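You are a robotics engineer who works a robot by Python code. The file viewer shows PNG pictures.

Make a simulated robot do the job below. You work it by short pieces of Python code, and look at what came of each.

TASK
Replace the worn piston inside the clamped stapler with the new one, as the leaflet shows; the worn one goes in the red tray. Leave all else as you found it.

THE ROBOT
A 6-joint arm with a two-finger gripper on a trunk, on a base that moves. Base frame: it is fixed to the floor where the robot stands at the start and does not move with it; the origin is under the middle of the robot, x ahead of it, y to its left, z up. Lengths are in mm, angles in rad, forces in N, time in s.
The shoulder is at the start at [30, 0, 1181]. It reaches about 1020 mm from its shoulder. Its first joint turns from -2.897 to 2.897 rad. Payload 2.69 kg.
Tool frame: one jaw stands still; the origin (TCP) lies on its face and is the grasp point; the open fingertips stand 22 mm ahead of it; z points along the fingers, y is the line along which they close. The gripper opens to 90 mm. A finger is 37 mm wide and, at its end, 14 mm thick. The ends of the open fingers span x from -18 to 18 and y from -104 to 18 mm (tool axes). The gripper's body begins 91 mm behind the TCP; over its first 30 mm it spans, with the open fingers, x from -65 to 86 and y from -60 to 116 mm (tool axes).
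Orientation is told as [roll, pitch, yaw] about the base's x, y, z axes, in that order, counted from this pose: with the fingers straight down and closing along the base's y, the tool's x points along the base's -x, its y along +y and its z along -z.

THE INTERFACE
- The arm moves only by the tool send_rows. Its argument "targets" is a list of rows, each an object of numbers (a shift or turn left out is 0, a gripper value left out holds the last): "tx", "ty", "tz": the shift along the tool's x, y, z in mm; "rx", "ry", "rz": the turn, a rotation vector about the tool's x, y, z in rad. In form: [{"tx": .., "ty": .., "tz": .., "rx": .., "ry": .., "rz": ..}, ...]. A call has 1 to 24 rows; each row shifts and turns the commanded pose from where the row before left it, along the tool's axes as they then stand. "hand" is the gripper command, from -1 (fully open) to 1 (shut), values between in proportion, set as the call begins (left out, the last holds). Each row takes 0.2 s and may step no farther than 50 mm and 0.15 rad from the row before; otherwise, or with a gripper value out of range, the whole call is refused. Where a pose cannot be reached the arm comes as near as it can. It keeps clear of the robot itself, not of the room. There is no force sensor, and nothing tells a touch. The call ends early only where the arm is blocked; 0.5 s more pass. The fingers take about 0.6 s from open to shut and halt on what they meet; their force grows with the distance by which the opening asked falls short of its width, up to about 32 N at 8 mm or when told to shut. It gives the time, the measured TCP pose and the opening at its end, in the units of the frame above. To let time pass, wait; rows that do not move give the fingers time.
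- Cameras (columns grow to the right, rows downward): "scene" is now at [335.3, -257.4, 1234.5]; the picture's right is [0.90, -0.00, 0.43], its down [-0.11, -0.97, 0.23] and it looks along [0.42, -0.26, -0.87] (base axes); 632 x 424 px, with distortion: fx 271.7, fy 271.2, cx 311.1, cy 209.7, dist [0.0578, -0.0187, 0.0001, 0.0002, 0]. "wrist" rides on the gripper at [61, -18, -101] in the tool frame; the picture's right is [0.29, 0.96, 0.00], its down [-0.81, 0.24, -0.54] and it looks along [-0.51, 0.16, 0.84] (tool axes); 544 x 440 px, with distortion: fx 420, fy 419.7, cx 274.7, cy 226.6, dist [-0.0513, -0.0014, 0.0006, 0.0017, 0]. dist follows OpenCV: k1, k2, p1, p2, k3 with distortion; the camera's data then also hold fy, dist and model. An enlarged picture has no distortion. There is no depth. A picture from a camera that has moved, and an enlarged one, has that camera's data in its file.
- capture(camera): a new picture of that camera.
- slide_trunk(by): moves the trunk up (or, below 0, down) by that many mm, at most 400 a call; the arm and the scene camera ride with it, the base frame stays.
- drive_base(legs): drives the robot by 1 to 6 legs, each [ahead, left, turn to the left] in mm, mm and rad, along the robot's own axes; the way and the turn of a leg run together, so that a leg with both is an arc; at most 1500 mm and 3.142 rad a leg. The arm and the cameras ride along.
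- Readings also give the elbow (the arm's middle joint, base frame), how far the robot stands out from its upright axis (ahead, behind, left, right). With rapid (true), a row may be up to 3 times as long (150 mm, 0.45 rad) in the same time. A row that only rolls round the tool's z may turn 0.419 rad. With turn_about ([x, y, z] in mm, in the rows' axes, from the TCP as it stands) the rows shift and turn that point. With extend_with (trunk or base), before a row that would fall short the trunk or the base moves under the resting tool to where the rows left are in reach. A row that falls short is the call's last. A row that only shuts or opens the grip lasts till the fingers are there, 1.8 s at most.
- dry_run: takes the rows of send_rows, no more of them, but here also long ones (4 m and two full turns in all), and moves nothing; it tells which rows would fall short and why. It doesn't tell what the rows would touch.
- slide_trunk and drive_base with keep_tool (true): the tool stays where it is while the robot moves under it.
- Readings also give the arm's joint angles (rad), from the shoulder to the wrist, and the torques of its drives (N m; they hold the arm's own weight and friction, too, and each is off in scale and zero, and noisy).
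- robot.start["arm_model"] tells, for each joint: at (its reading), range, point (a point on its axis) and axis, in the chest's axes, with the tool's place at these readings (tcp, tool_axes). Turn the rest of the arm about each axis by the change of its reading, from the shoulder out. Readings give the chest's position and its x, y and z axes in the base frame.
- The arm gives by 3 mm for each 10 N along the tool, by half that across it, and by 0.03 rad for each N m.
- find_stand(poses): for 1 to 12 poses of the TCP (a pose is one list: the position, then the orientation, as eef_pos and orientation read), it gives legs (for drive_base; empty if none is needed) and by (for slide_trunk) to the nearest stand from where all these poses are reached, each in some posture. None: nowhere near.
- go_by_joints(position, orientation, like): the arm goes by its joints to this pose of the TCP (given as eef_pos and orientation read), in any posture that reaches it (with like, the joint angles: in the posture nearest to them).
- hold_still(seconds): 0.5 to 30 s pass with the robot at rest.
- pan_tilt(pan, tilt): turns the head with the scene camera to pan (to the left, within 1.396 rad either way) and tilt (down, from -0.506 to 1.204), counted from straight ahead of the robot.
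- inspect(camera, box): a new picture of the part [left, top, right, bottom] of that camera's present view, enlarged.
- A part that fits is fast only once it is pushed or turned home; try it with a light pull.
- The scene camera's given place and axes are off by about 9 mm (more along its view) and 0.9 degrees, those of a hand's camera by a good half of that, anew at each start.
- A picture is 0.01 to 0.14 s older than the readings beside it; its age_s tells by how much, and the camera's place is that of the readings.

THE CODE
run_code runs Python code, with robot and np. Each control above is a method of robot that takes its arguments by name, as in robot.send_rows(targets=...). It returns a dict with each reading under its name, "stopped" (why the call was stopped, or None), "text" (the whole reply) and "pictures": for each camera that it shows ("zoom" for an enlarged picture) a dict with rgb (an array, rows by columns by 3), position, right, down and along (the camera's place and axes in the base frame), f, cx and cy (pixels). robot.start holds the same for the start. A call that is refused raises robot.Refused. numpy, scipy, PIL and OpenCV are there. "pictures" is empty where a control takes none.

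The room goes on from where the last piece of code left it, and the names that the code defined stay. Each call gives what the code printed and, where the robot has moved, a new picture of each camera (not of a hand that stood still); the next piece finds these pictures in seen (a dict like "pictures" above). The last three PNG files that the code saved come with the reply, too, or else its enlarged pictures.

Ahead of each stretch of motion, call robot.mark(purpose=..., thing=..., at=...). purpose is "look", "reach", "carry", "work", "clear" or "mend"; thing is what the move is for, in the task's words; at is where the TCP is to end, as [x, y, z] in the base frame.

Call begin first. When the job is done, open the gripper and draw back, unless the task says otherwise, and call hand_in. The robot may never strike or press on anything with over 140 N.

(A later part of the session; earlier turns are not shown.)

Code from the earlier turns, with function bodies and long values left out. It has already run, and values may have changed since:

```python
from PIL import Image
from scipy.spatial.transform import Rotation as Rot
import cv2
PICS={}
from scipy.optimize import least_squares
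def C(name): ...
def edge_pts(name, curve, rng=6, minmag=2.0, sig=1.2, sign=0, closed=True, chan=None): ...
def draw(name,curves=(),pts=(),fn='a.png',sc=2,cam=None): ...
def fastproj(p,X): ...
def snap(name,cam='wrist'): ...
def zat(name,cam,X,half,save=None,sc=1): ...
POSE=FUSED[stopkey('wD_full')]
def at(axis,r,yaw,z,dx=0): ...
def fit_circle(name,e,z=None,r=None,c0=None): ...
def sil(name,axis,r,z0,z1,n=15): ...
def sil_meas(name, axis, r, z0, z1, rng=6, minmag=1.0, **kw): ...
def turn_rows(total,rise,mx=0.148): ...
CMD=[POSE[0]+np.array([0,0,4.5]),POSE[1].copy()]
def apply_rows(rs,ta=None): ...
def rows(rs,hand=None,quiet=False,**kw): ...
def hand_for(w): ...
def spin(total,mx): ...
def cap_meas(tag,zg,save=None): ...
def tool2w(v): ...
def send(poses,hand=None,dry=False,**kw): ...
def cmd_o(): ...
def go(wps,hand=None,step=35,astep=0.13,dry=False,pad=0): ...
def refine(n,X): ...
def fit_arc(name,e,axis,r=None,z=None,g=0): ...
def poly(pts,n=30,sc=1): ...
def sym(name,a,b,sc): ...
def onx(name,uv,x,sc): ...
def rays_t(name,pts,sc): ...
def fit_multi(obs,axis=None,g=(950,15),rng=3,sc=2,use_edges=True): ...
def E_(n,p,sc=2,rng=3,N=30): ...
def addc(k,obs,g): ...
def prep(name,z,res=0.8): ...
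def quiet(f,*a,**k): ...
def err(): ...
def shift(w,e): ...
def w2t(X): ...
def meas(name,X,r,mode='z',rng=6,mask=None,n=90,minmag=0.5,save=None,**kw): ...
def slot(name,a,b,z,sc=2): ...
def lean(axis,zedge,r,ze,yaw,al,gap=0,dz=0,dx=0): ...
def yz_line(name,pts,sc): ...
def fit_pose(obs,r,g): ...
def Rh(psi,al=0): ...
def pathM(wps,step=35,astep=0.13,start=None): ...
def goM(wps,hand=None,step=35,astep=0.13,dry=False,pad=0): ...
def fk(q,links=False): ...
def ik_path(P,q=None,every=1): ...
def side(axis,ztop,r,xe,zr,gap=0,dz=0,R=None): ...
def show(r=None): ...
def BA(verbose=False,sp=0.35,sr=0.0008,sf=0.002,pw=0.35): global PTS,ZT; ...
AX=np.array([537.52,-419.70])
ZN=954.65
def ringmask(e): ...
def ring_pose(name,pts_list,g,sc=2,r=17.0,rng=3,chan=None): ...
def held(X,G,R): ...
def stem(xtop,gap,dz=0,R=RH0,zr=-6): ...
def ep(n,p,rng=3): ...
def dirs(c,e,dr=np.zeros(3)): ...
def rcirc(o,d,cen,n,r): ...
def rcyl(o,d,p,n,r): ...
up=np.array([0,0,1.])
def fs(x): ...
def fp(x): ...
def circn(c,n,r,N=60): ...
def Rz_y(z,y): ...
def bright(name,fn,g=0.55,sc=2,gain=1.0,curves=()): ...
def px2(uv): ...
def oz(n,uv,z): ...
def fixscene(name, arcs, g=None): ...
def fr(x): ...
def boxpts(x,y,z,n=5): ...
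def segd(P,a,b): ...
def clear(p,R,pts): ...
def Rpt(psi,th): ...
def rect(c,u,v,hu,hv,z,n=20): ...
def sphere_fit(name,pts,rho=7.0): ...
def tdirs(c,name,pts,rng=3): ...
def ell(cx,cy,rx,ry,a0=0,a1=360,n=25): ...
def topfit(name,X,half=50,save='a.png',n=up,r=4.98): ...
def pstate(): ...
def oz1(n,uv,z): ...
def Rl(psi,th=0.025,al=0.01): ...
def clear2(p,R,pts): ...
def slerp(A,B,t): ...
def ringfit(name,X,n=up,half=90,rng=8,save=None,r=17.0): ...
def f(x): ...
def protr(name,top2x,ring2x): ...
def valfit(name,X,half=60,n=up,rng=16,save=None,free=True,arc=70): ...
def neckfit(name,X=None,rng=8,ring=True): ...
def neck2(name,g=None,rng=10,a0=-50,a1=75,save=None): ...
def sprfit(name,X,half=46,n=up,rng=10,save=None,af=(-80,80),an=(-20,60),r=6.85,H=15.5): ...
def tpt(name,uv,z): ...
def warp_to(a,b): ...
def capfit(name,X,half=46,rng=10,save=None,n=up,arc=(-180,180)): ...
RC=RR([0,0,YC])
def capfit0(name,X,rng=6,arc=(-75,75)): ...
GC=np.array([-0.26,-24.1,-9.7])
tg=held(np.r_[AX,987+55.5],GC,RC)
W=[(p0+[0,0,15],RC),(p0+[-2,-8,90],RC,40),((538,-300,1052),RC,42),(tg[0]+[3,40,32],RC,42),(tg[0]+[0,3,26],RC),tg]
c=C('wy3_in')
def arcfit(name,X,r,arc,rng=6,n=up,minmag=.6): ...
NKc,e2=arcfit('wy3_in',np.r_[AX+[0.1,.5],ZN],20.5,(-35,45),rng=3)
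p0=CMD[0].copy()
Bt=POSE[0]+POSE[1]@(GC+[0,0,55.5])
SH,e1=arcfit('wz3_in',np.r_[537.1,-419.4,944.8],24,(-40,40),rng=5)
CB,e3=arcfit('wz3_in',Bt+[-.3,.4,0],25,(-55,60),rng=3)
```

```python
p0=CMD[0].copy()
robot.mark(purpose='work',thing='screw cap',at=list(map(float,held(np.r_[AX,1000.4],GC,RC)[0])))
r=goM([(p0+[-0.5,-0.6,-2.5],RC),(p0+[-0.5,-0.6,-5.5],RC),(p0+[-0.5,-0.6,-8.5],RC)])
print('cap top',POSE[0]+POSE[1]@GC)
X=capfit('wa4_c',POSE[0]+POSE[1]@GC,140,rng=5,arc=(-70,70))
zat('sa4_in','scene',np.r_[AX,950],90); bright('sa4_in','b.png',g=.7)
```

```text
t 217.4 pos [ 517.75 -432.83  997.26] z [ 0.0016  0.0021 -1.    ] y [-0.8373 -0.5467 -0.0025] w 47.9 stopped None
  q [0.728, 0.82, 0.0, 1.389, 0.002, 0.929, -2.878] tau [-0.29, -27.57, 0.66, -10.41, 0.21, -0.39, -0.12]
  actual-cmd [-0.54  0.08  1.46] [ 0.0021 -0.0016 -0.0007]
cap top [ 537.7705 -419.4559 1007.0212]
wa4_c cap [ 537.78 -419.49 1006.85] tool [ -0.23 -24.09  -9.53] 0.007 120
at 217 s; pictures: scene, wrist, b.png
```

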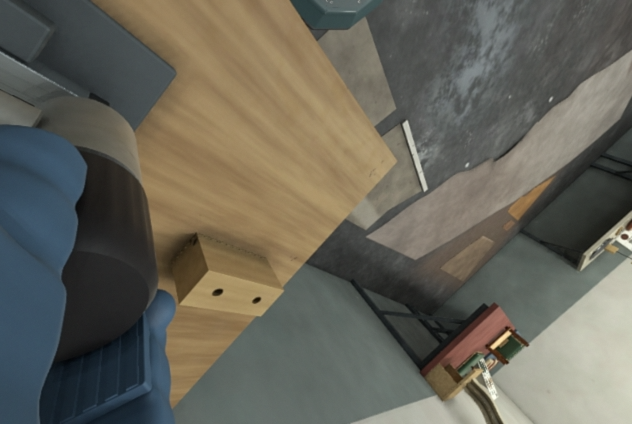

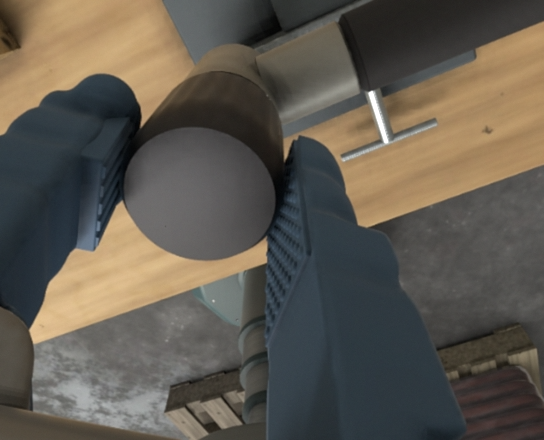

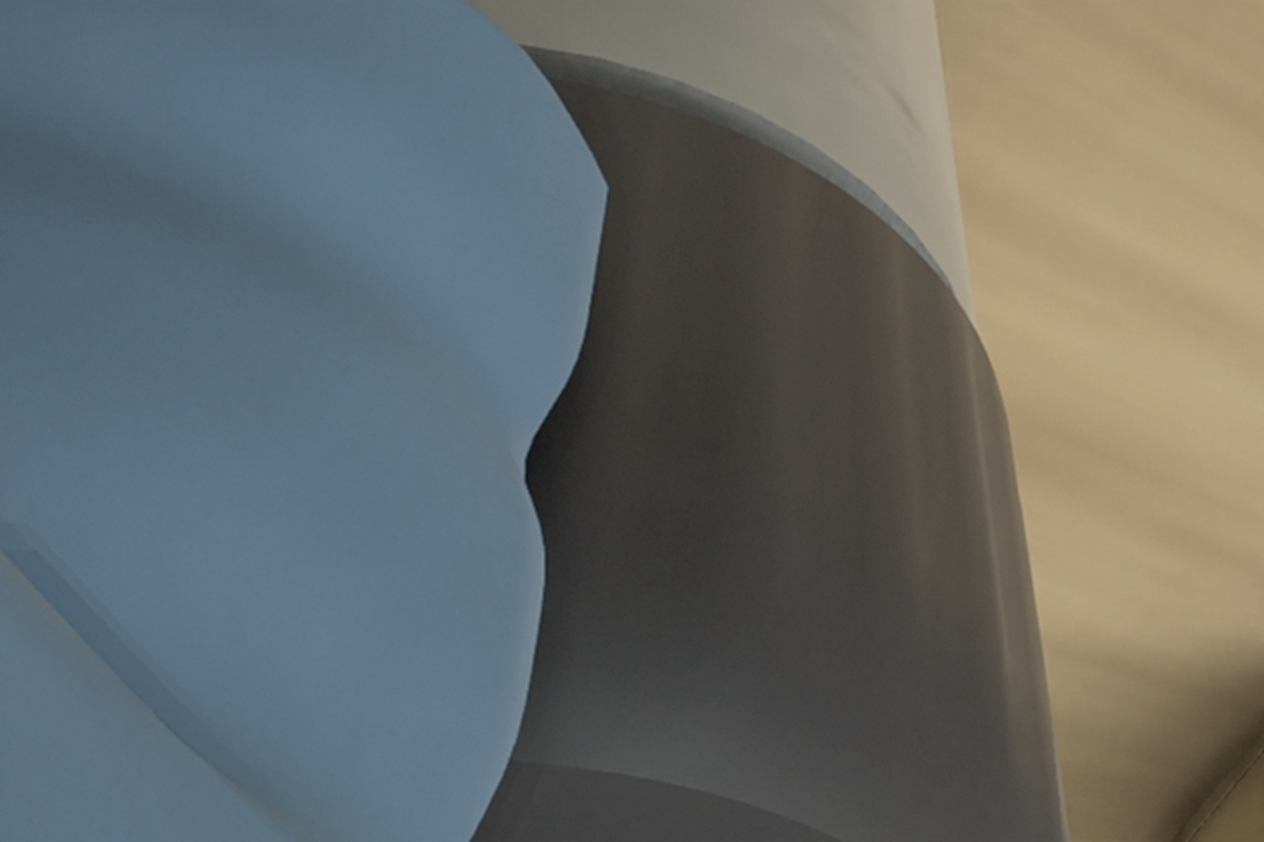

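```python
TA=[-0.25,-24.2,0]
rs=turn_rows(-5.66,-1.5); rs[0]['tz']+=0.6; rs[1]['tz']+=0.6
r=rows(rs[:20],turn_about=TA)
X=capfit('wb4_c',POSE[0]+POSE[1]@GC,140,rng=5,arc=(-70,70))
if r['stopped'] is None and abs(r['joint torques'][-1] if 'joint torques' in r else 0)<0.6:
    r=rows(rs[20:],turn_about=TA)
    X=capfit('wc4_c',POSE[0]+POSE[1]@GC,140,rng=5,arc=(-70,70))
print([k for k in r.keys()])
zat('sc4_in','scene',np.r_[AX,950],90); bright('sc4_in','b.png',g=.7)
```

```text
t 221.9 pos [ 553.39 -401.8   995.5 ] z [-0.0036  0.0009 -1.    ] y [ 0.687   0.7266 -0.0018] w 47.9 stopped None
  q [0.654, 0.843, 0.0, 1.347, -0.002, 0.949, 0.103] tau [-0.55, -26.64, 0.64, -10.0, 0.14, -0.44, -0.11]
  actual-cmd [-1.38 -0.18  1.67] [ 0.0009  0.0036 -0.0048]
wb4_c cap [ 536.98 -419.41 1005.12] tool [ -0.14 -24.09  -9.57] 0.01 112
t 226.1 pos [ 528.71 -442.36  994.7 ] z [ 0.0056  0.0008 -1.    ] y [-0.3629 -0.9318 -0.0028] w 47.9 stopped None
  q [0.728, 0.855, 0.0, 1.325, 0.005, 0.955, 2.782] tau [1.18, -28.38, 0.61, -11.4, -0.15, -0.53, 0.0]
  actual-cmd [-1.22 -0.24  1.6 ] [ 0.0008 -0.0056 -0.003 ]
wc4_c cap [ 537.36 -419.9  1004.23] tool [ -0.03 -24.1   -9.46] 0.015 113
['stopped', 'text', 'time', 'eef_pos', 'orientation', 'gripper_width', 'joint angles', 'joint torques', 'elbow', "joints allow a turn about the tool's z of", 'trunk travel left (down, up)', 'robot x, y, heading', 'stands out', 'chest position', 'chest axes', 'head pan, tilt', 'pictures']
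at 226 s; pictures: scene, wrist, b.png
```

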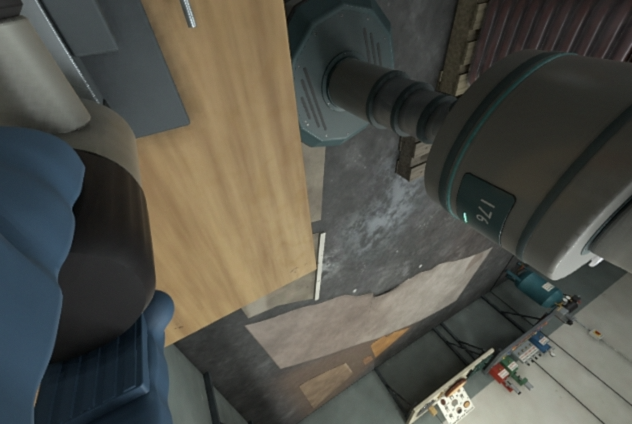

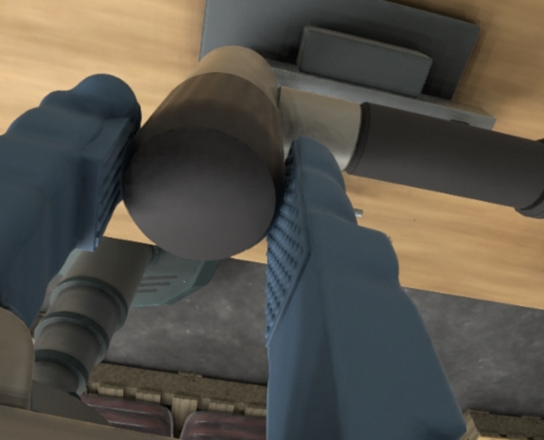

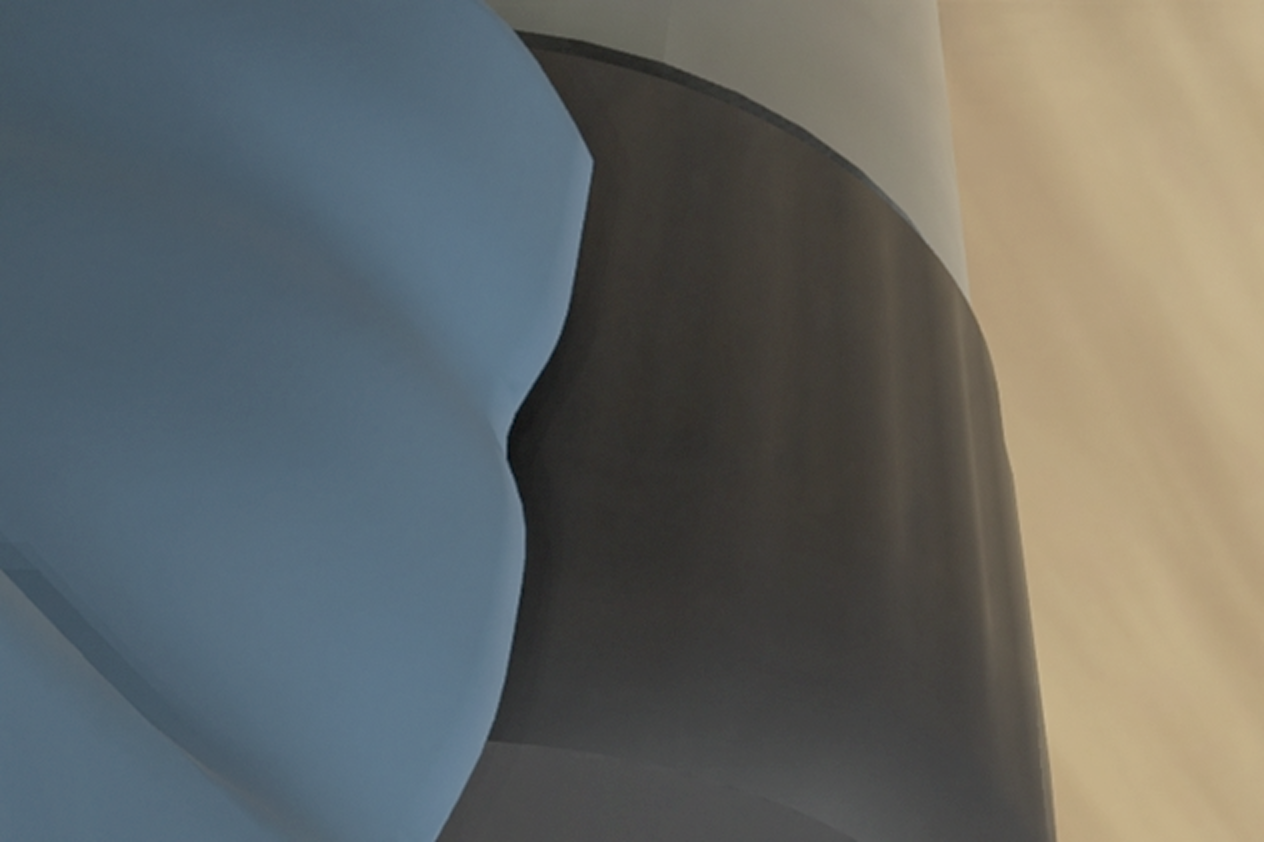

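```python
def rewind(total=5.66,up_=1.0):
    r=rows([{},dict(ty=4.0,tz=-up_)],hand=hand_for(64))
    r=rows(turn_rows(total,0),turn_about=[-0.25,-28.3,0])
    return r
r=rewind()
X=capfit('wd4_c',np.r_[AX,1004.3],140,rng=8,arc=(-100,100),save='a.png')
```

```text
t 227.0 pos [ 526.84 -447.44  995.42] z [ 0.0055  0.0028 -1.    ] y [-0.3638 -0.9314 -0.0046] w 64.2 stopped None
  q [0.735, 0.857, 0.0, 1.319, 0.005, 0.96, 2.777] tau [-0.42, -28.69, 0.68, -10.51, 0.1, 0.12, -0.16]
  actual-cmd [-1.65 -1.59  1.32] [ 0.0028 -0.0054 -0.004 ]
t 235.6 pos [ 513.17 -435.99  995.8 ] z [ 0.0005 -0.0002 -1.    ] y [-0.8367 -0.5477 -0.0004] w 64.2 stopped None
  q [0.735, 0.817, 0.0, 1.398, 0.0, 0.923, -2.885] tau [0.04, -28.26, 0.67, -9.93, 0.03, 0.03, -0.08]
  actual-cmd [-1.72 -0.93  1.7 ] [-0.0002 -0.0005  0.0005]
wd4_c cap [ 537.1  -420.1  1004.01] tool [ -0.18 -28.73  -8.2 ] 0.005 120
at 236 s; pictures: scene, wrist, a.png
```

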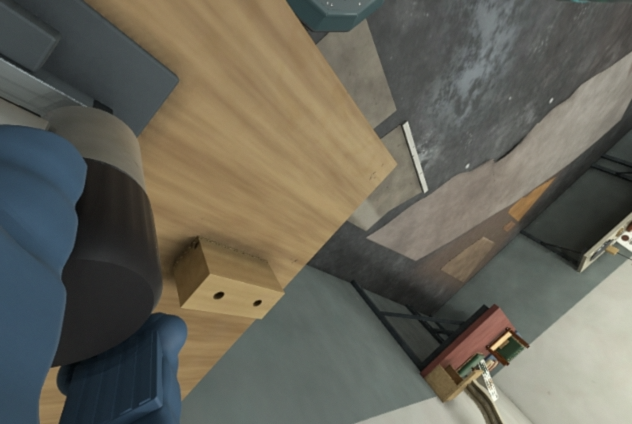

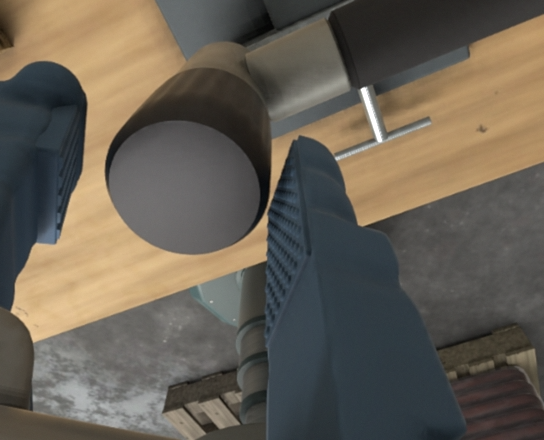

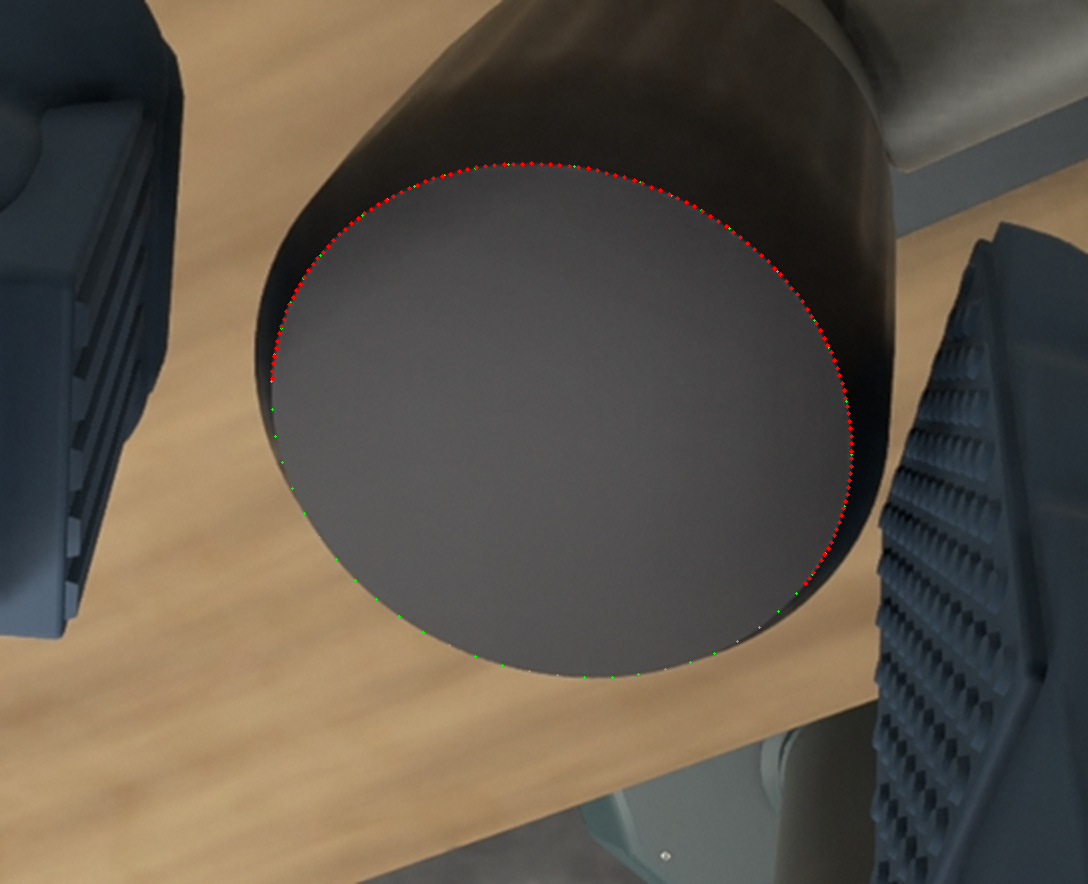

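```python
r=rows([dict(ty=-4.0,tz=1.5)])
r=rows([{}],hand=1.0)
rs=turn_rows(-5.66,-1.7)
r=rows(rs[:20],turn_about=TA)
X=capfit('we4_c',POSE[0]+POSE[1]@GC,140,rng=6,arc=(-70,70))
if r['stopped'] is None and abs(r['joint torques'][-1])<0.5:
    r=rows(rs[20:],turn_about=TA)
    X=capfit('wf4_c',POSE[0]+POSE[1]@GC,140,rng=6,arc=(-70,70))
```

```text
t 236.3 pos [ 517.83 -433.82  994.6 ] z [ 0.0016 -0.0009 -1.    ] y [-0.8386 -0.5447 -0.0008] w 64.2 stopped None
  q [0.728, 0.822, 0.0, 1.393, 0.0, 0.922, -2.875] tau [-0.6, -28.97, 0.69, -9.82, 0.12, -0.06, -0.09]
  actual-cmd [-0.41 -0.95  2.  ] [-0.0009 -0.0016 -0.0031]
t 237.3 pos [ 518.23 -433.68  994.98] z [ 0.001   0.0004 -1.    ] y [-0.8387 -0.5446 -0.001 ] w 47.2 stopped None
  q [0.728, 0.822, 0.0, 1.391, 0.0, 0.925, -2.875] tau [0.83, -27.43, 0.62, -8.02, -0.26, 0.63, -0.11]
  actual-cmd [-0.01 -0.81  2.38] [ 0.0004 -0.001  -0.0032]
t 242.0 pos [ 552.82 -402.1   993.64] z [-0.002   0.0034 -1.    ] y [0.692  0.7219 0.0011] w 47.2 stopped None
  q [0.656, 0.845, 0.0, 1.351, 0.002, 0.946, 0.106] tau [-0.68, -29.51, 0.68, -11.32, 0.11, -1.27, -0.22]
  actual-cmd [-1.9  -0.52  1.91] [ 0.0034  0.002  -0.0117]
we4_c cap [ 537.09 -419.98 1003.25] tool [ -0.98 -23.79  -9.65] 0.01 110
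t 246.1 pos [ 529.49 -442.23  993.16] z [ 0.0044 -0.0038 -1.    ] y [-0.3684 -0.9297  0.0019] w 47.2 stopped None
  q [0.724, 0.855, 0.0, 1.33, 0.0, 0.946, 2.794] tau [0.63, -29.82, 0.64, -9.85, -0.03, 0.13, -0.14]
  actual-cmd [-0.39 -0.15  2.26] [-0.0038 -0.0044 -0.0088]
wf4_c cap [ 537.32 -419.76 1002.62] tool [ -0.94 -23.76  -9.51] 0.015 117
at 246 s; pictures: scene, wrist, 1069_zoom.png, 1074_zoom.png
```

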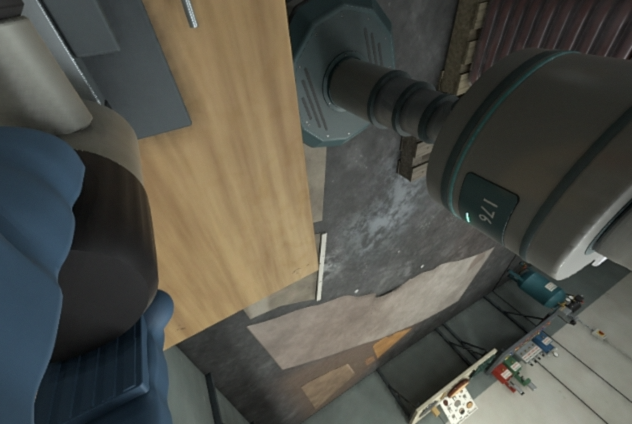

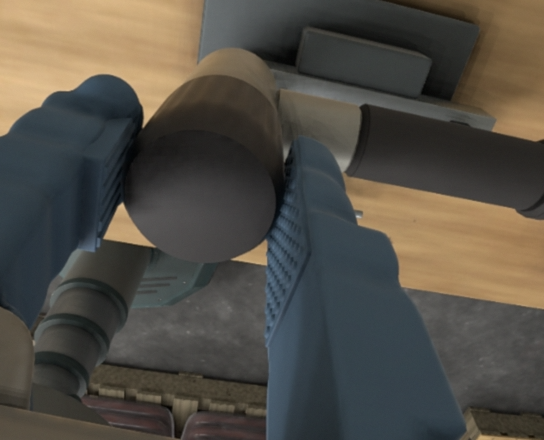

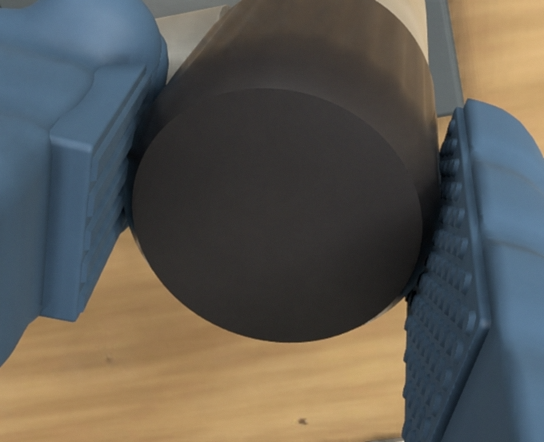

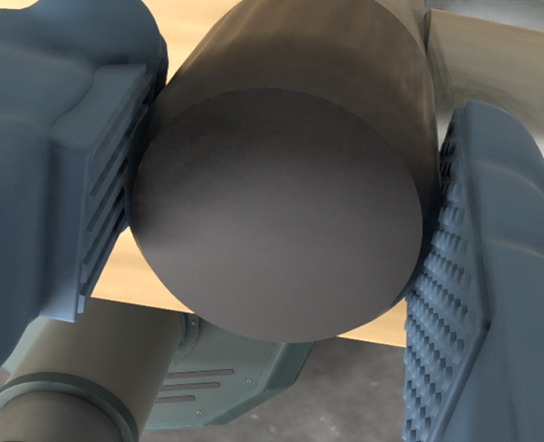

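```python
r=rewind(up_=0.3)
X=capfit('wg4_c',np.r_[AX,1002.6],140,rng=8,arc=(-100,100))
Gt=POSE[1].T@(X-POSE[0]); dy=float(np.clip(Gt[1]+24.3,-4.8,-3))+0.4
r=rows([dict(ty=dy,tx=float(np.clip(Gt[0]+.2,-1,1))*.5,tz=float(np.clip(Gt[2]+9.9,-1.5,1.5)))])
r=rows([{}],hand=1.0)
rs=turn_rows(-5.66,-1.5)
r=rows(rs[:20],turn_about=TA)
X=capfit('wh4_c',POSE[0]+POSE[1]@GC,140,rng=6,arc=(-70,70))
if r['stopped'] is None and abs(r['joint torques'][-1])<0.45 and X[2]>1001.1:
    r=rows(rs[20:],turn_about=TA)
    X=capfit('wi4_c',POSE[0]+POSE[1]@GC,140,rng=6,arc=(-70,70))
zat('si4_in','scene',np.r_[AX,947],90); bright('si4_in','b.png',g=.7)
```

```text
t 247.1 pos [ 527.53 -446.32  993.58] z [ 0.0035 -0.002  -1.    ] y [-0.3682 -0.9297  0.0006] w 64.6 stopped None
  q [0.731, 0.859, 0.0, 1.321, 0.002, 0.955, 2.787] tau [-0.75, -28.97, 0.57, -10.3, 0.04, 0.04, -0.07]
  actual-cmd [-0.91 -0.51  2.38] [-0.002  -0.0035 -0.0087]
t 255.7 pos [ 514.24 -434.75  993.75] z [ 0.0005 -0.0024 -1.    ] y [-0.8352 -0.55    0.0009] w 64.6 stopped None
  q [0.731, 0.819, 0.0, 1.401, -0.002, 0.916, -2.885] tau [-0.58, -28.64, 0.68, -9.71, -0.09, -0.03, -0.09]
  actual-cmd [-0.61  0.27  2.55] [-0.0024 -0.0005  0.0032]
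wg4_c cap [ 537.64 -419.81 1002.88] tool [  0.42 -27.75  -9.16] 0.006 120
t 256.2 pos [ 516.71 -433.69  993.2 ] z [ 0.0001 -0.0039 -1.    ] y [-0.8367 -0.5476  0.0021] w 64.6 stopped None
  q [0.728, 0.822, 0.0, 1.398, -0.002, 0.916, -2.878] tau [-0.11, -28.6, 0.62, -9.87, 0.0, -0.03, -0.1]
  actual-cmd [-0.85 -0.07  2.74] [-0.0039 -0.0001  0.0003]
t 257.3 pos [ 517.68 -433.49  993.41] z [-0.0005 -0.0023 -1.    ] y [-0.8367 -0.5477  0.0017] w 48.0 stopped None
  q [0.728, 0.822, 0.0, 1.395, -0.002, 0.92, -2.876] tau [1.09, -29.06, 0.6, -9.41, -0.35, 0.59, -0.12]
  actual-cmd [0.11 0.12 2.95] [-0.0023  0.0005  0.0004]
t 261.8 pos [ 553.07 -401.82  992.55] z [-0.001   0.0055 -1.    ] y [0.6901 0.7237 0.0032] w 48.0 stopped None
  q [0.658, 0.845, 0.0, 1.354, 0.005, 0.942, 0.101] tau [2.46, -31.33, 0.66, -13.13, -0.75, -0.86, -0.14]
  actual-cmd [-0.97  0.5   2.86] [ 0.0054  0.001  -0.0091]
wh4_c cap [ 536.93 -419.78 1001.73] tool [ -0.68 -24.11  -9.26] 0.009 116
t 266.1 pos [ 529.4  -442.75  991.53] z [ 0.005  -0.0035 -1.    ] y [-0.3695 -0.9292  0.0015] w 48.0 stopped None
  q [0.728, 0.855, 0.0, 1.332, 0.002, 0.944, 2.791] tau [3.71, -33.06, 0.8, -12.27, -0.96, -0.48, -0.15]
  actual-cmd [0.2  0.08 2.56] [-0.0035 -0.005  -0.0101]
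wi4_c cap [ 537.68 -420.03 1000.63] tool [ -0.65 -24.15  -9.14] 0.022 116
at 266 s; pictures: scene, wrist, b.png
```

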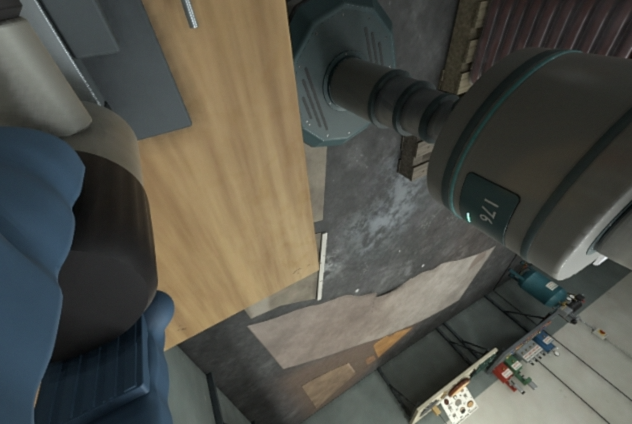

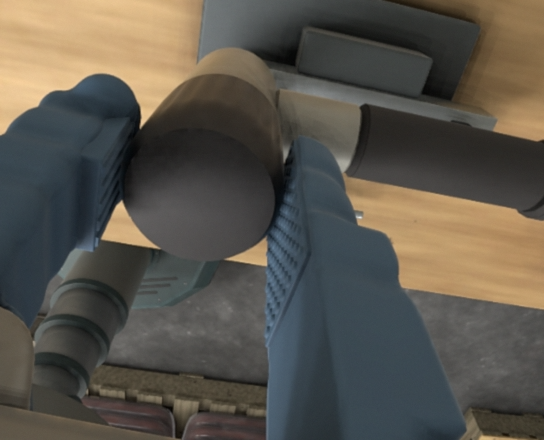

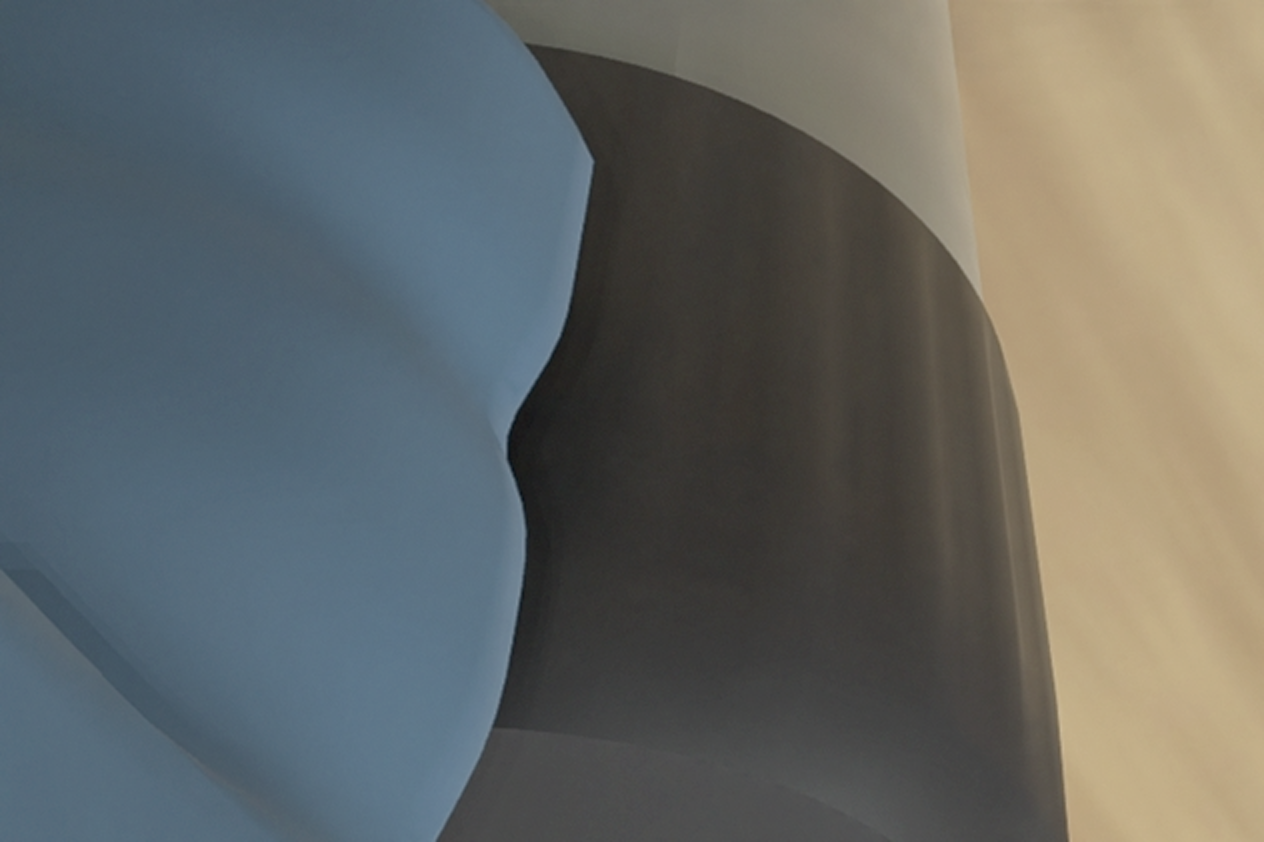

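```python
r=rewind(total=4.4,up_=0.0)
X=capfit('wj4_c',np.r_[AX,1001],140,rng=8,arc=(-100,100))
Gt=POSE[1].T@(X-POSE[0]); dy=float(np.clip(Gt[1]+24.3,-4.8,-3))+0.3
r=rows([dict(ty=dy,tx=float(np.clip(Gt[0]+.2,-1,1))*.5,tz=float(np.clip(Gt[2]+10.2,-1.5,1.5)))])
r=rows([{}],hand=1.0)
done=0
for a in (1.48,0.59,0.59,0.59,0.59,0.55):
    r=rows(turn_rows(-a,-a*0.28),turn_about=TA); done+=a
    lag=Rot.from_matrix(POSE[1]@CMD[1].T).as_rotvec()[2]
    X=capfit('wk4_c',POSE[0]+POSE[1]@GC,140,rng=8,arc=(-70,70)); print('done',done,'lag',lag,'tau7',r['joint torques'][-1])
    if r['stopped'] or r['joint torques'][-1]>0.25 or abs(r['joint torques'][-1])>0.5 or lag>0.012: break
```

```text
t 267.1 pos [ 527.13 -447.5   994.08] z [ 0.0045 -0.002  -1.    ] y [-0.3625 -0.932   0.0002] w 63.9 stopped None
  q [0.733, 0.859, 0.0, 1.321, 0.002, 0.953, 2.777] tau [-0.38, -29.2, 0.67, -10.14, 0.05, 0.01, -0.18]
  actual-cmd [-0.63 -0.94  5.11] [-0.002  -0.0045 -0.0026]
t 273.9 pos [ 514.88 -402.8   994.62] z [ 0.0029  0.0033 -1.    ] y [-0.7727  0.6347 -0.0002] w 63.9 stopped None
  q [0.696, 0.777, 0.0, 1.487, 0.007, 0.874, -1.585] tau [0.02, -27.24, 0.67, -9.6, 0.01, 0.11, -0.1]
  actual-cmd [-0.69 -0.36  5.66] [ 0.0033 -0.0029 -0.0068]
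wj4_c cap [ 537.56 -419.67 1001.22] tool [ -1.39 -28.23  -6.59] 0.021 111
t 274.5 pos [ 516.35 -404.95  991.68] z [ 0.002   0.0031 -1.    ] y [-0.7704  0.6375  0.0005] w 63.9 stopped None
  q [0.696, 0.784, 0.0, 1.475, 0.005, 0.88, -1.58] tau [-0.94, -27.37, 0.85, -10.29, 0.05, 0.06, -0.08]
  actual-cmd [-2.36 -0.61  4.22] [ 0.0031 -0.0019 -0.0105]
t 275.5 pos [ 517.21 -405.73  990.96] z [ 0.0024  0.0018 -1.    ] y [-0.7707  0.6372 -0.0008] w 48.2 stopped None
  q [0.696, 0.785, 0.0, 1.473, 0.005, 0.878, -1.58] tau [0.12, -28.52, 0.83, -8.97, -0.02, 0.53, -0.14]
  actual-cmd [-1.5  -1.38  3.49] [ 0.0018 -0.0024 -0.01  ]
t 277.9 pos [ 549.32 -398.87  991.36] z [-0.0026  0.0007 -1.    ] y [ 0.5651  0.825  -0.0009] w 48.2 stopped None
  q [0.654, 0.834, 0.0, 1.377, 0.0, 0.929, -0.056] tau [-0.41, -31.6, 0.71, -12.26, 0.11, -0.49, -0.15]
  actual-cmd [-1.61  0.26  4.32] [ 0.0007  0.0026 -0.0106]
wk4_c cap [ 536.83 -419.56 1000.77] tool [ -1.36 -24.14  -9.39] 0.009 106
done 1.48 lag -0.010561475465374708 tau7 -0.15
t 279.1 pos [ 559.3  -411.76  991.46] z [ 0.0042  0.0026 -1.    ] y [0.9118 0.4107 0.0049] w 47.5 stopped None
  q [0.661, 0.866, 0.0, 1.312, 0.005, 0.956, 0.482] tau [0.09, -32.09, 0.57, -10.75, 0.79, 0.54, 0.98]
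  actual-cmd [-0.65 -1.83  4.57] [ 0.0025 -0.0043  0.0324]
wk4_c cap [ 536.59 -419.73 1001.28] tool [  2.07 -23.93  -9.94] 0.021 111
done 2.07 lag 0.032404353065327594 tau7 0.98
at 279 s; pictures: scene, wrist, 1112_zoom.png, 1123_zoom.png, 1128_zoom.png
```

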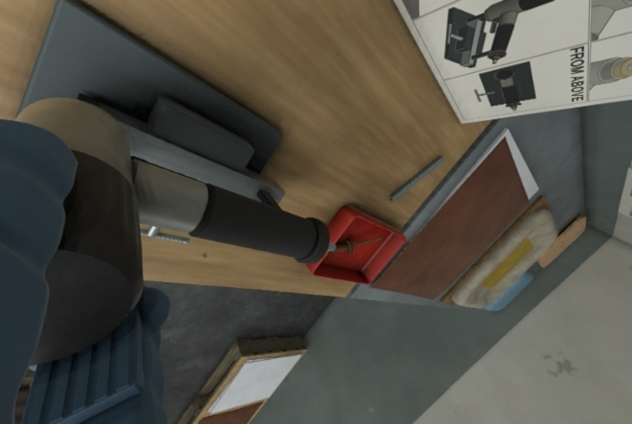

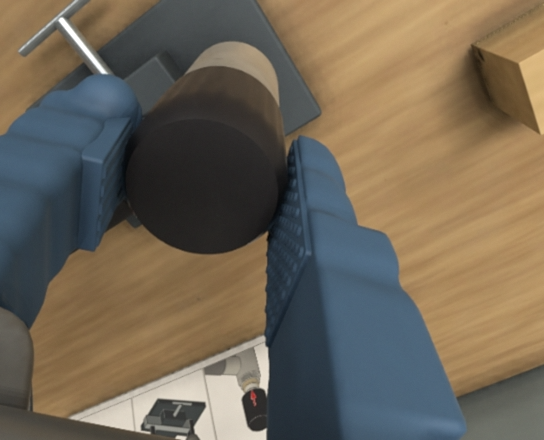

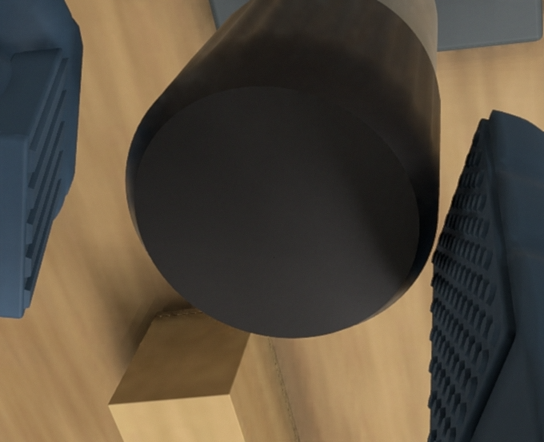

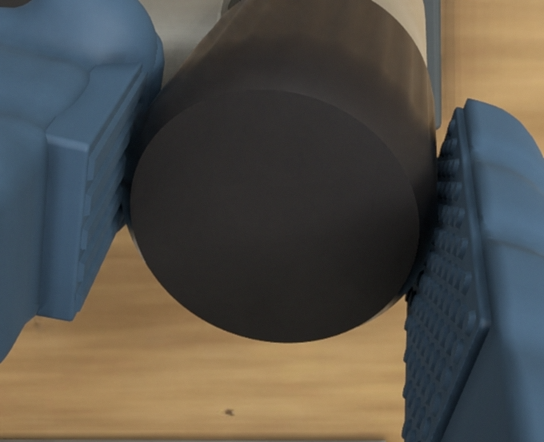

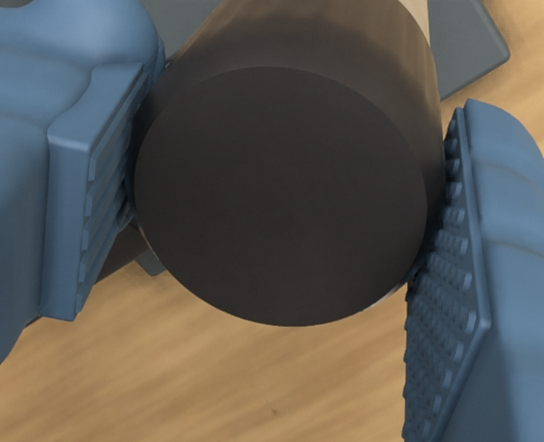

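```python
zat('wl4_a','wrist',np.r_[AX,975]+POSE[1][:,0]*18,75); Xa=capfit('wl4_ca',POSE[0]+POSE[1]@[2,-23.9,-9.7],140,rng=5,arc=(-70,70))
r=rows(turn_rows(-0.14,0,mx=0.07),turn_about=[1.0,-24.0,0])
print('lag',Rot.from_matrix(POSE[1]@CMD[1].T).as_rotvec()[2],'tau7',r['joint torques'][-1])
zat('wl4_b','wrist',np.r_[AX,975]+POSE[1][:,0]*18,75); Xb=capfit('wl4_cb',POSE[0]+POSE[1]@[3,-23.9,-9.7],140,rng=14,arc=(-70,70))
def unwrap(name,X,a0,a1,z0=952,z1=990):
    A=np.linspace(a0,a1,700); Z=np.linspace(z0,z1,120); P=np.array([[X[0]+25*np.cos(a),X[1]+25*np.sin(a),z] for z in Z for a in A]); u=fastproj(C(name),P).reshape(len(Z),len(A),2).astype(np.float32)
    return cv2.remap(PICS[name]['rgb'].astype(np.float32).mean(2),u[...,0],u[...,1],cv2.INTER_LINEAR)
v=C('wl4_a')['position'][:2]-AX; a=np.arctan2(v[1],v[0])
Ua=unwrap('wl4_a',Xa,a-.85,a+.75); Ub=unwrap('wl4_b',Xb,a-.85,a+.75)
def hp(U): U=U-cv2.GaussianBlur(U,(0,0),25); return np.clip(128+U*18,0,255).astype(np.uint8)
Image.fromarray(np.vstack([hp(Ua),hp(Ub)])).resize((1400,480)).save('a.png')
```

```text
wl4_ca cap [ 536.64 -419.86 1000.26] tool [  1.92 -23.94  -8.93] 0.01 112
t 279.9 pos [ 560.49 -412.79  991.36] z [ 0.0021  0.0044 -1.    ] y [0.9665 0.2568 0.0032] w 49.2 stopped None
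  q [0.665, 0.874, 0.0, 1.297, 0.007, 0.967, 0.642] tau [2.19, -30.3, 0.64, -11.62, -0.18, -0.56, 0.53]
  actual-cmd [-0.39  0.37  4.47] [ 0.0044 -0.0021  0.0089]
lag 0.00889018878075495 tau7 0.53
wl4_cb cap [ 538.63 -415.51  997.41] tool [  3.01 -21.8   -6.12] 0.083 65
at 280 s; pictures: scene, wrist, a.png
```

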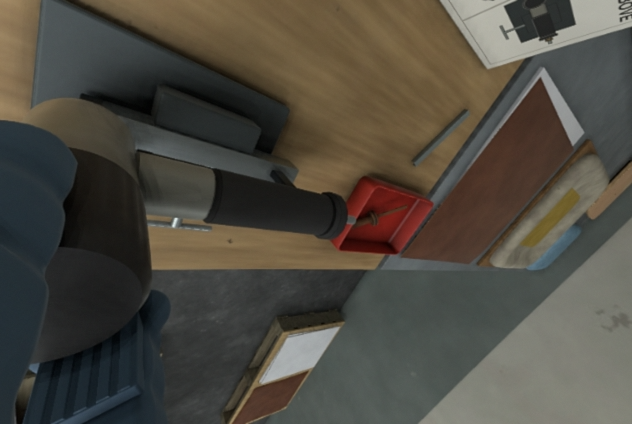

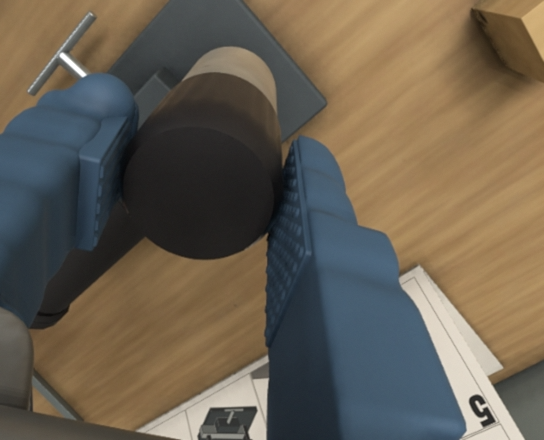

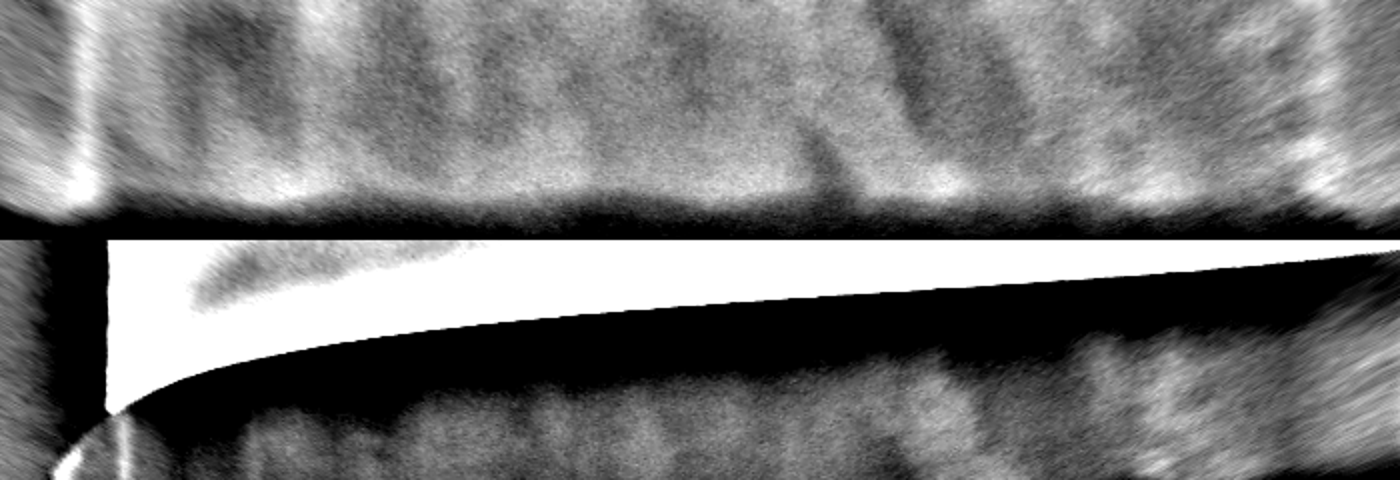

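```python
Xb=capfit('wl4_cb',np.r_[AX+[-.3,0],1000.4],140,rng=6,arc=(-70,70),save='b.png')
Ub=unwrap('wl4_b',Xb,a-.85,a+.75)
Image.fromarray(np.vstack([hp(Ua),hp(Ub)])).resize((1400,480)).save('a.png')
Image.fromarray(np.hstack([np.clip(PICS['wl4_a']['rgb']*2.2,0,255),np.clip(PICS['wl4_b']['rgb']*2.2,0,255)]).astype(np.uint8)).resize((1632,663)).save('c.png')
```

```text
wl4_cb cap [ 536.97 -419.59 1000.15] tool [ -0.5  -24.44  -8.87] 0.011 111
at 280 s; pictures: b.png, a.png, c.png
```

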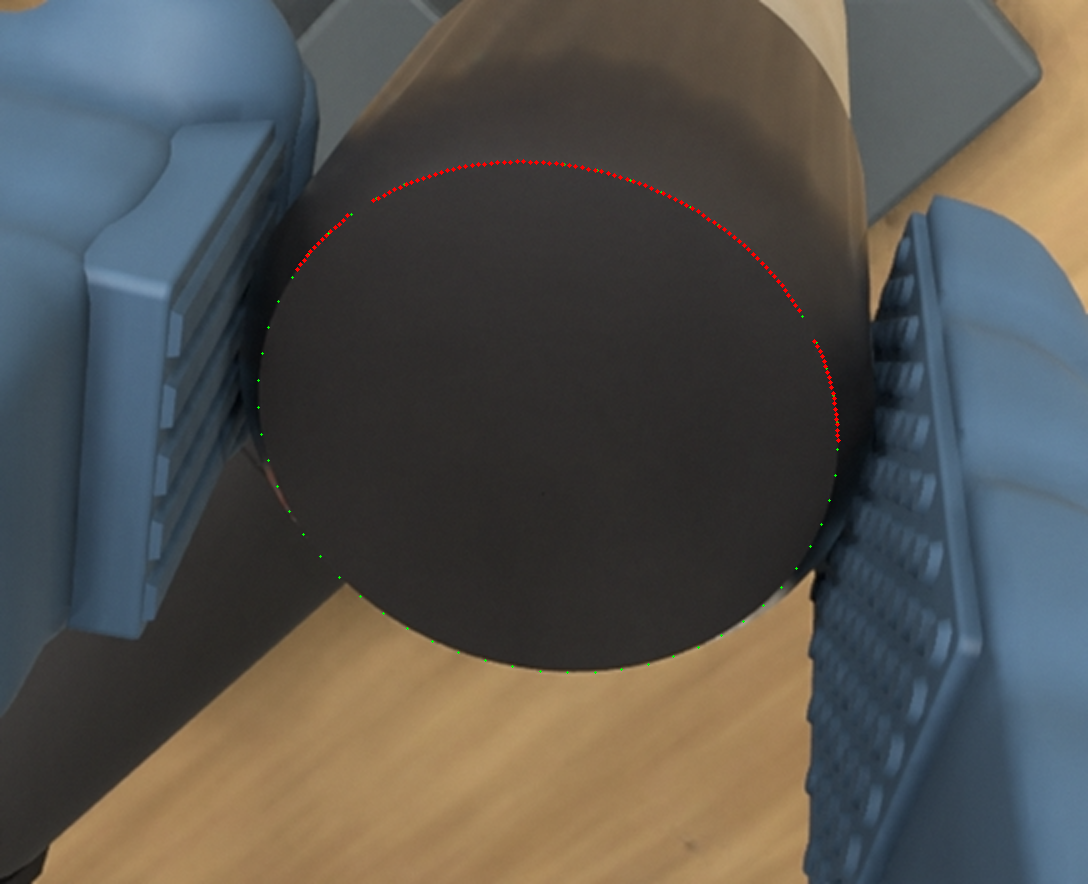

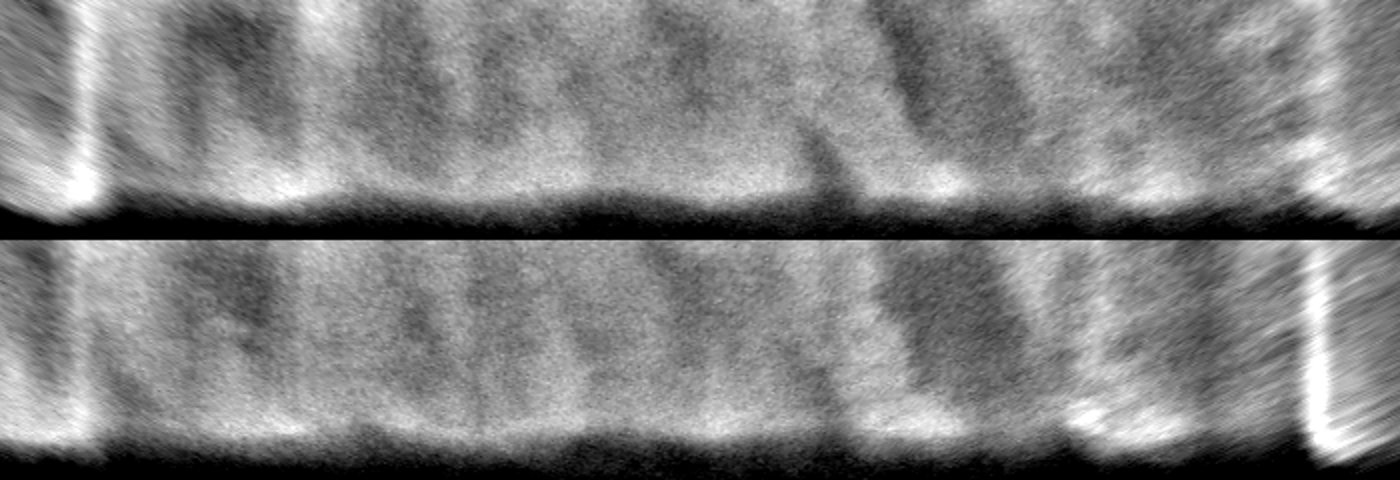

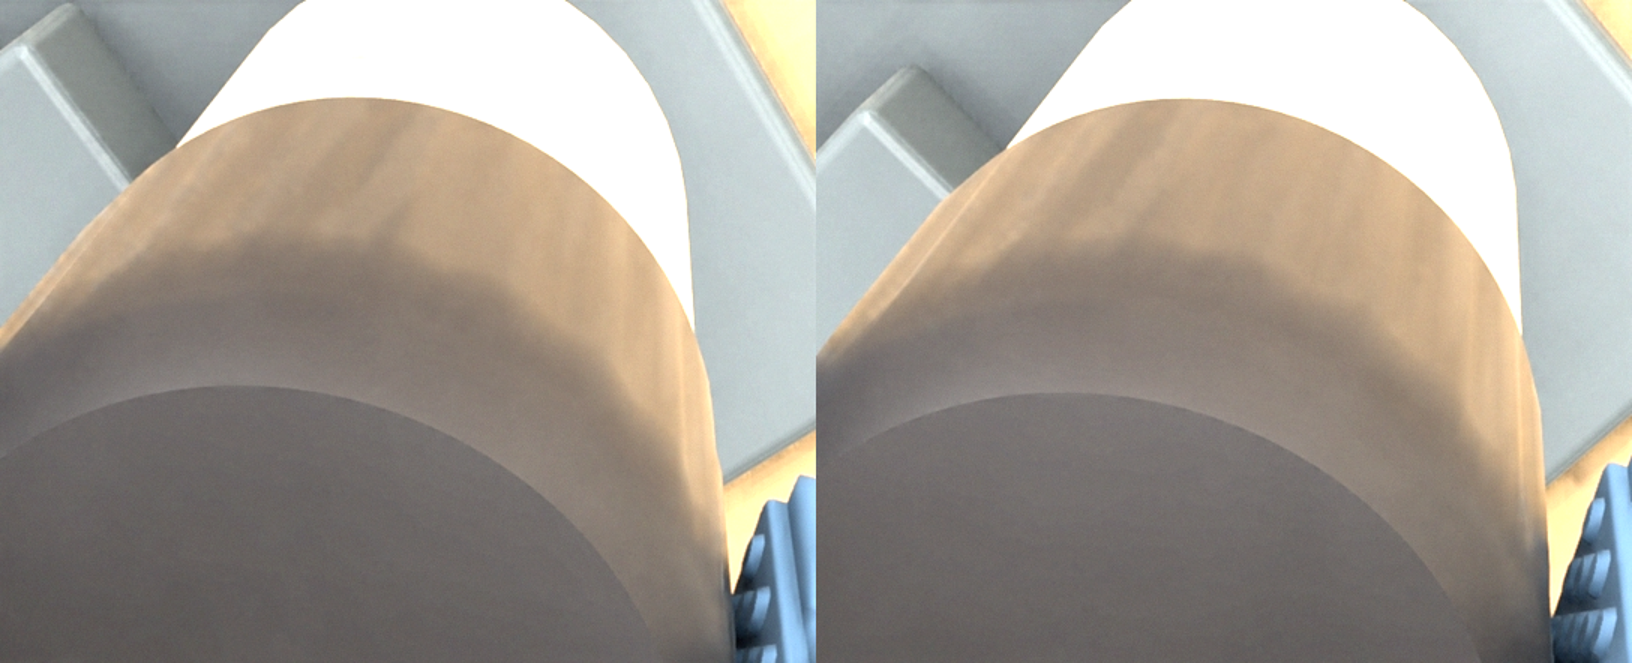

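```python
robot.mark(purpose='clear',thing='screw cap',at=[505.,-400.,1120.])
r=rows([{},dict(ty=4.0,tz=-2)],hand=-1.0)
p0=CMD[0].copy(); Rn=CMD[1].copy()
r=goM([(p0+Rn[:,1]*[2,2,0]+[0,0,25],Rn),(p0+Rn[:,1]*[2,2,0]+[0,0,62],Rn),(np.array([505.,-400.,1120.]),Rn)])
snap('wm4_full','wrist'); snap('sm4_full','scene')
X=capfit('wm4_c',np.r_[AX,1000.4],60,rng=12,arc=(-110,110),save='a.png')
zat('sm4_t','scene',[391,-783,815],53,'b.png',2)
bright('sm4_full','c.png',g=.85)
```

```text
t 281.2 pos [ 563.81 -413.33  992.74] z [ 0.0019  0.0067 -1.    ] y [0.9698 0.244  0.0034] w 89.7 stopped None
  q [0.661, 0.88, 0.0, 1.281, 0.007, 0.979, 0.658] tau [0.47, -29.16, 0.73, -10.55, 0.0, 0.07, -0.18]
  actual-cmd [-0.94 -1.16  3.86] [ 0.0067 -0.0018 -0.0043]
t 282.9 pos [ 504.12 -398.71 1124.49] z [ 0.0034 -0.0017 -1.    ] y [0.9694 0.2454 0.0029] w 89.7 stopped None
  q [0.7, 0.599, 0.0, 1.429, 0.003, 1.108, 0.621] tau [-0.55, -25.59, 0.62, -10.88, -0.1, 0.05, -0.06]
  actual-cmd [-0.88  1.29  4.49] [-0.0017 -0.0034 -0.0028]
wm4_c cap [ 537.   -419.7  1000.57] tool [-28.11  26.36 124.06] 0.023 91
at 283 s; pictures: scene, wrist, a.png, b.png, c.png
```

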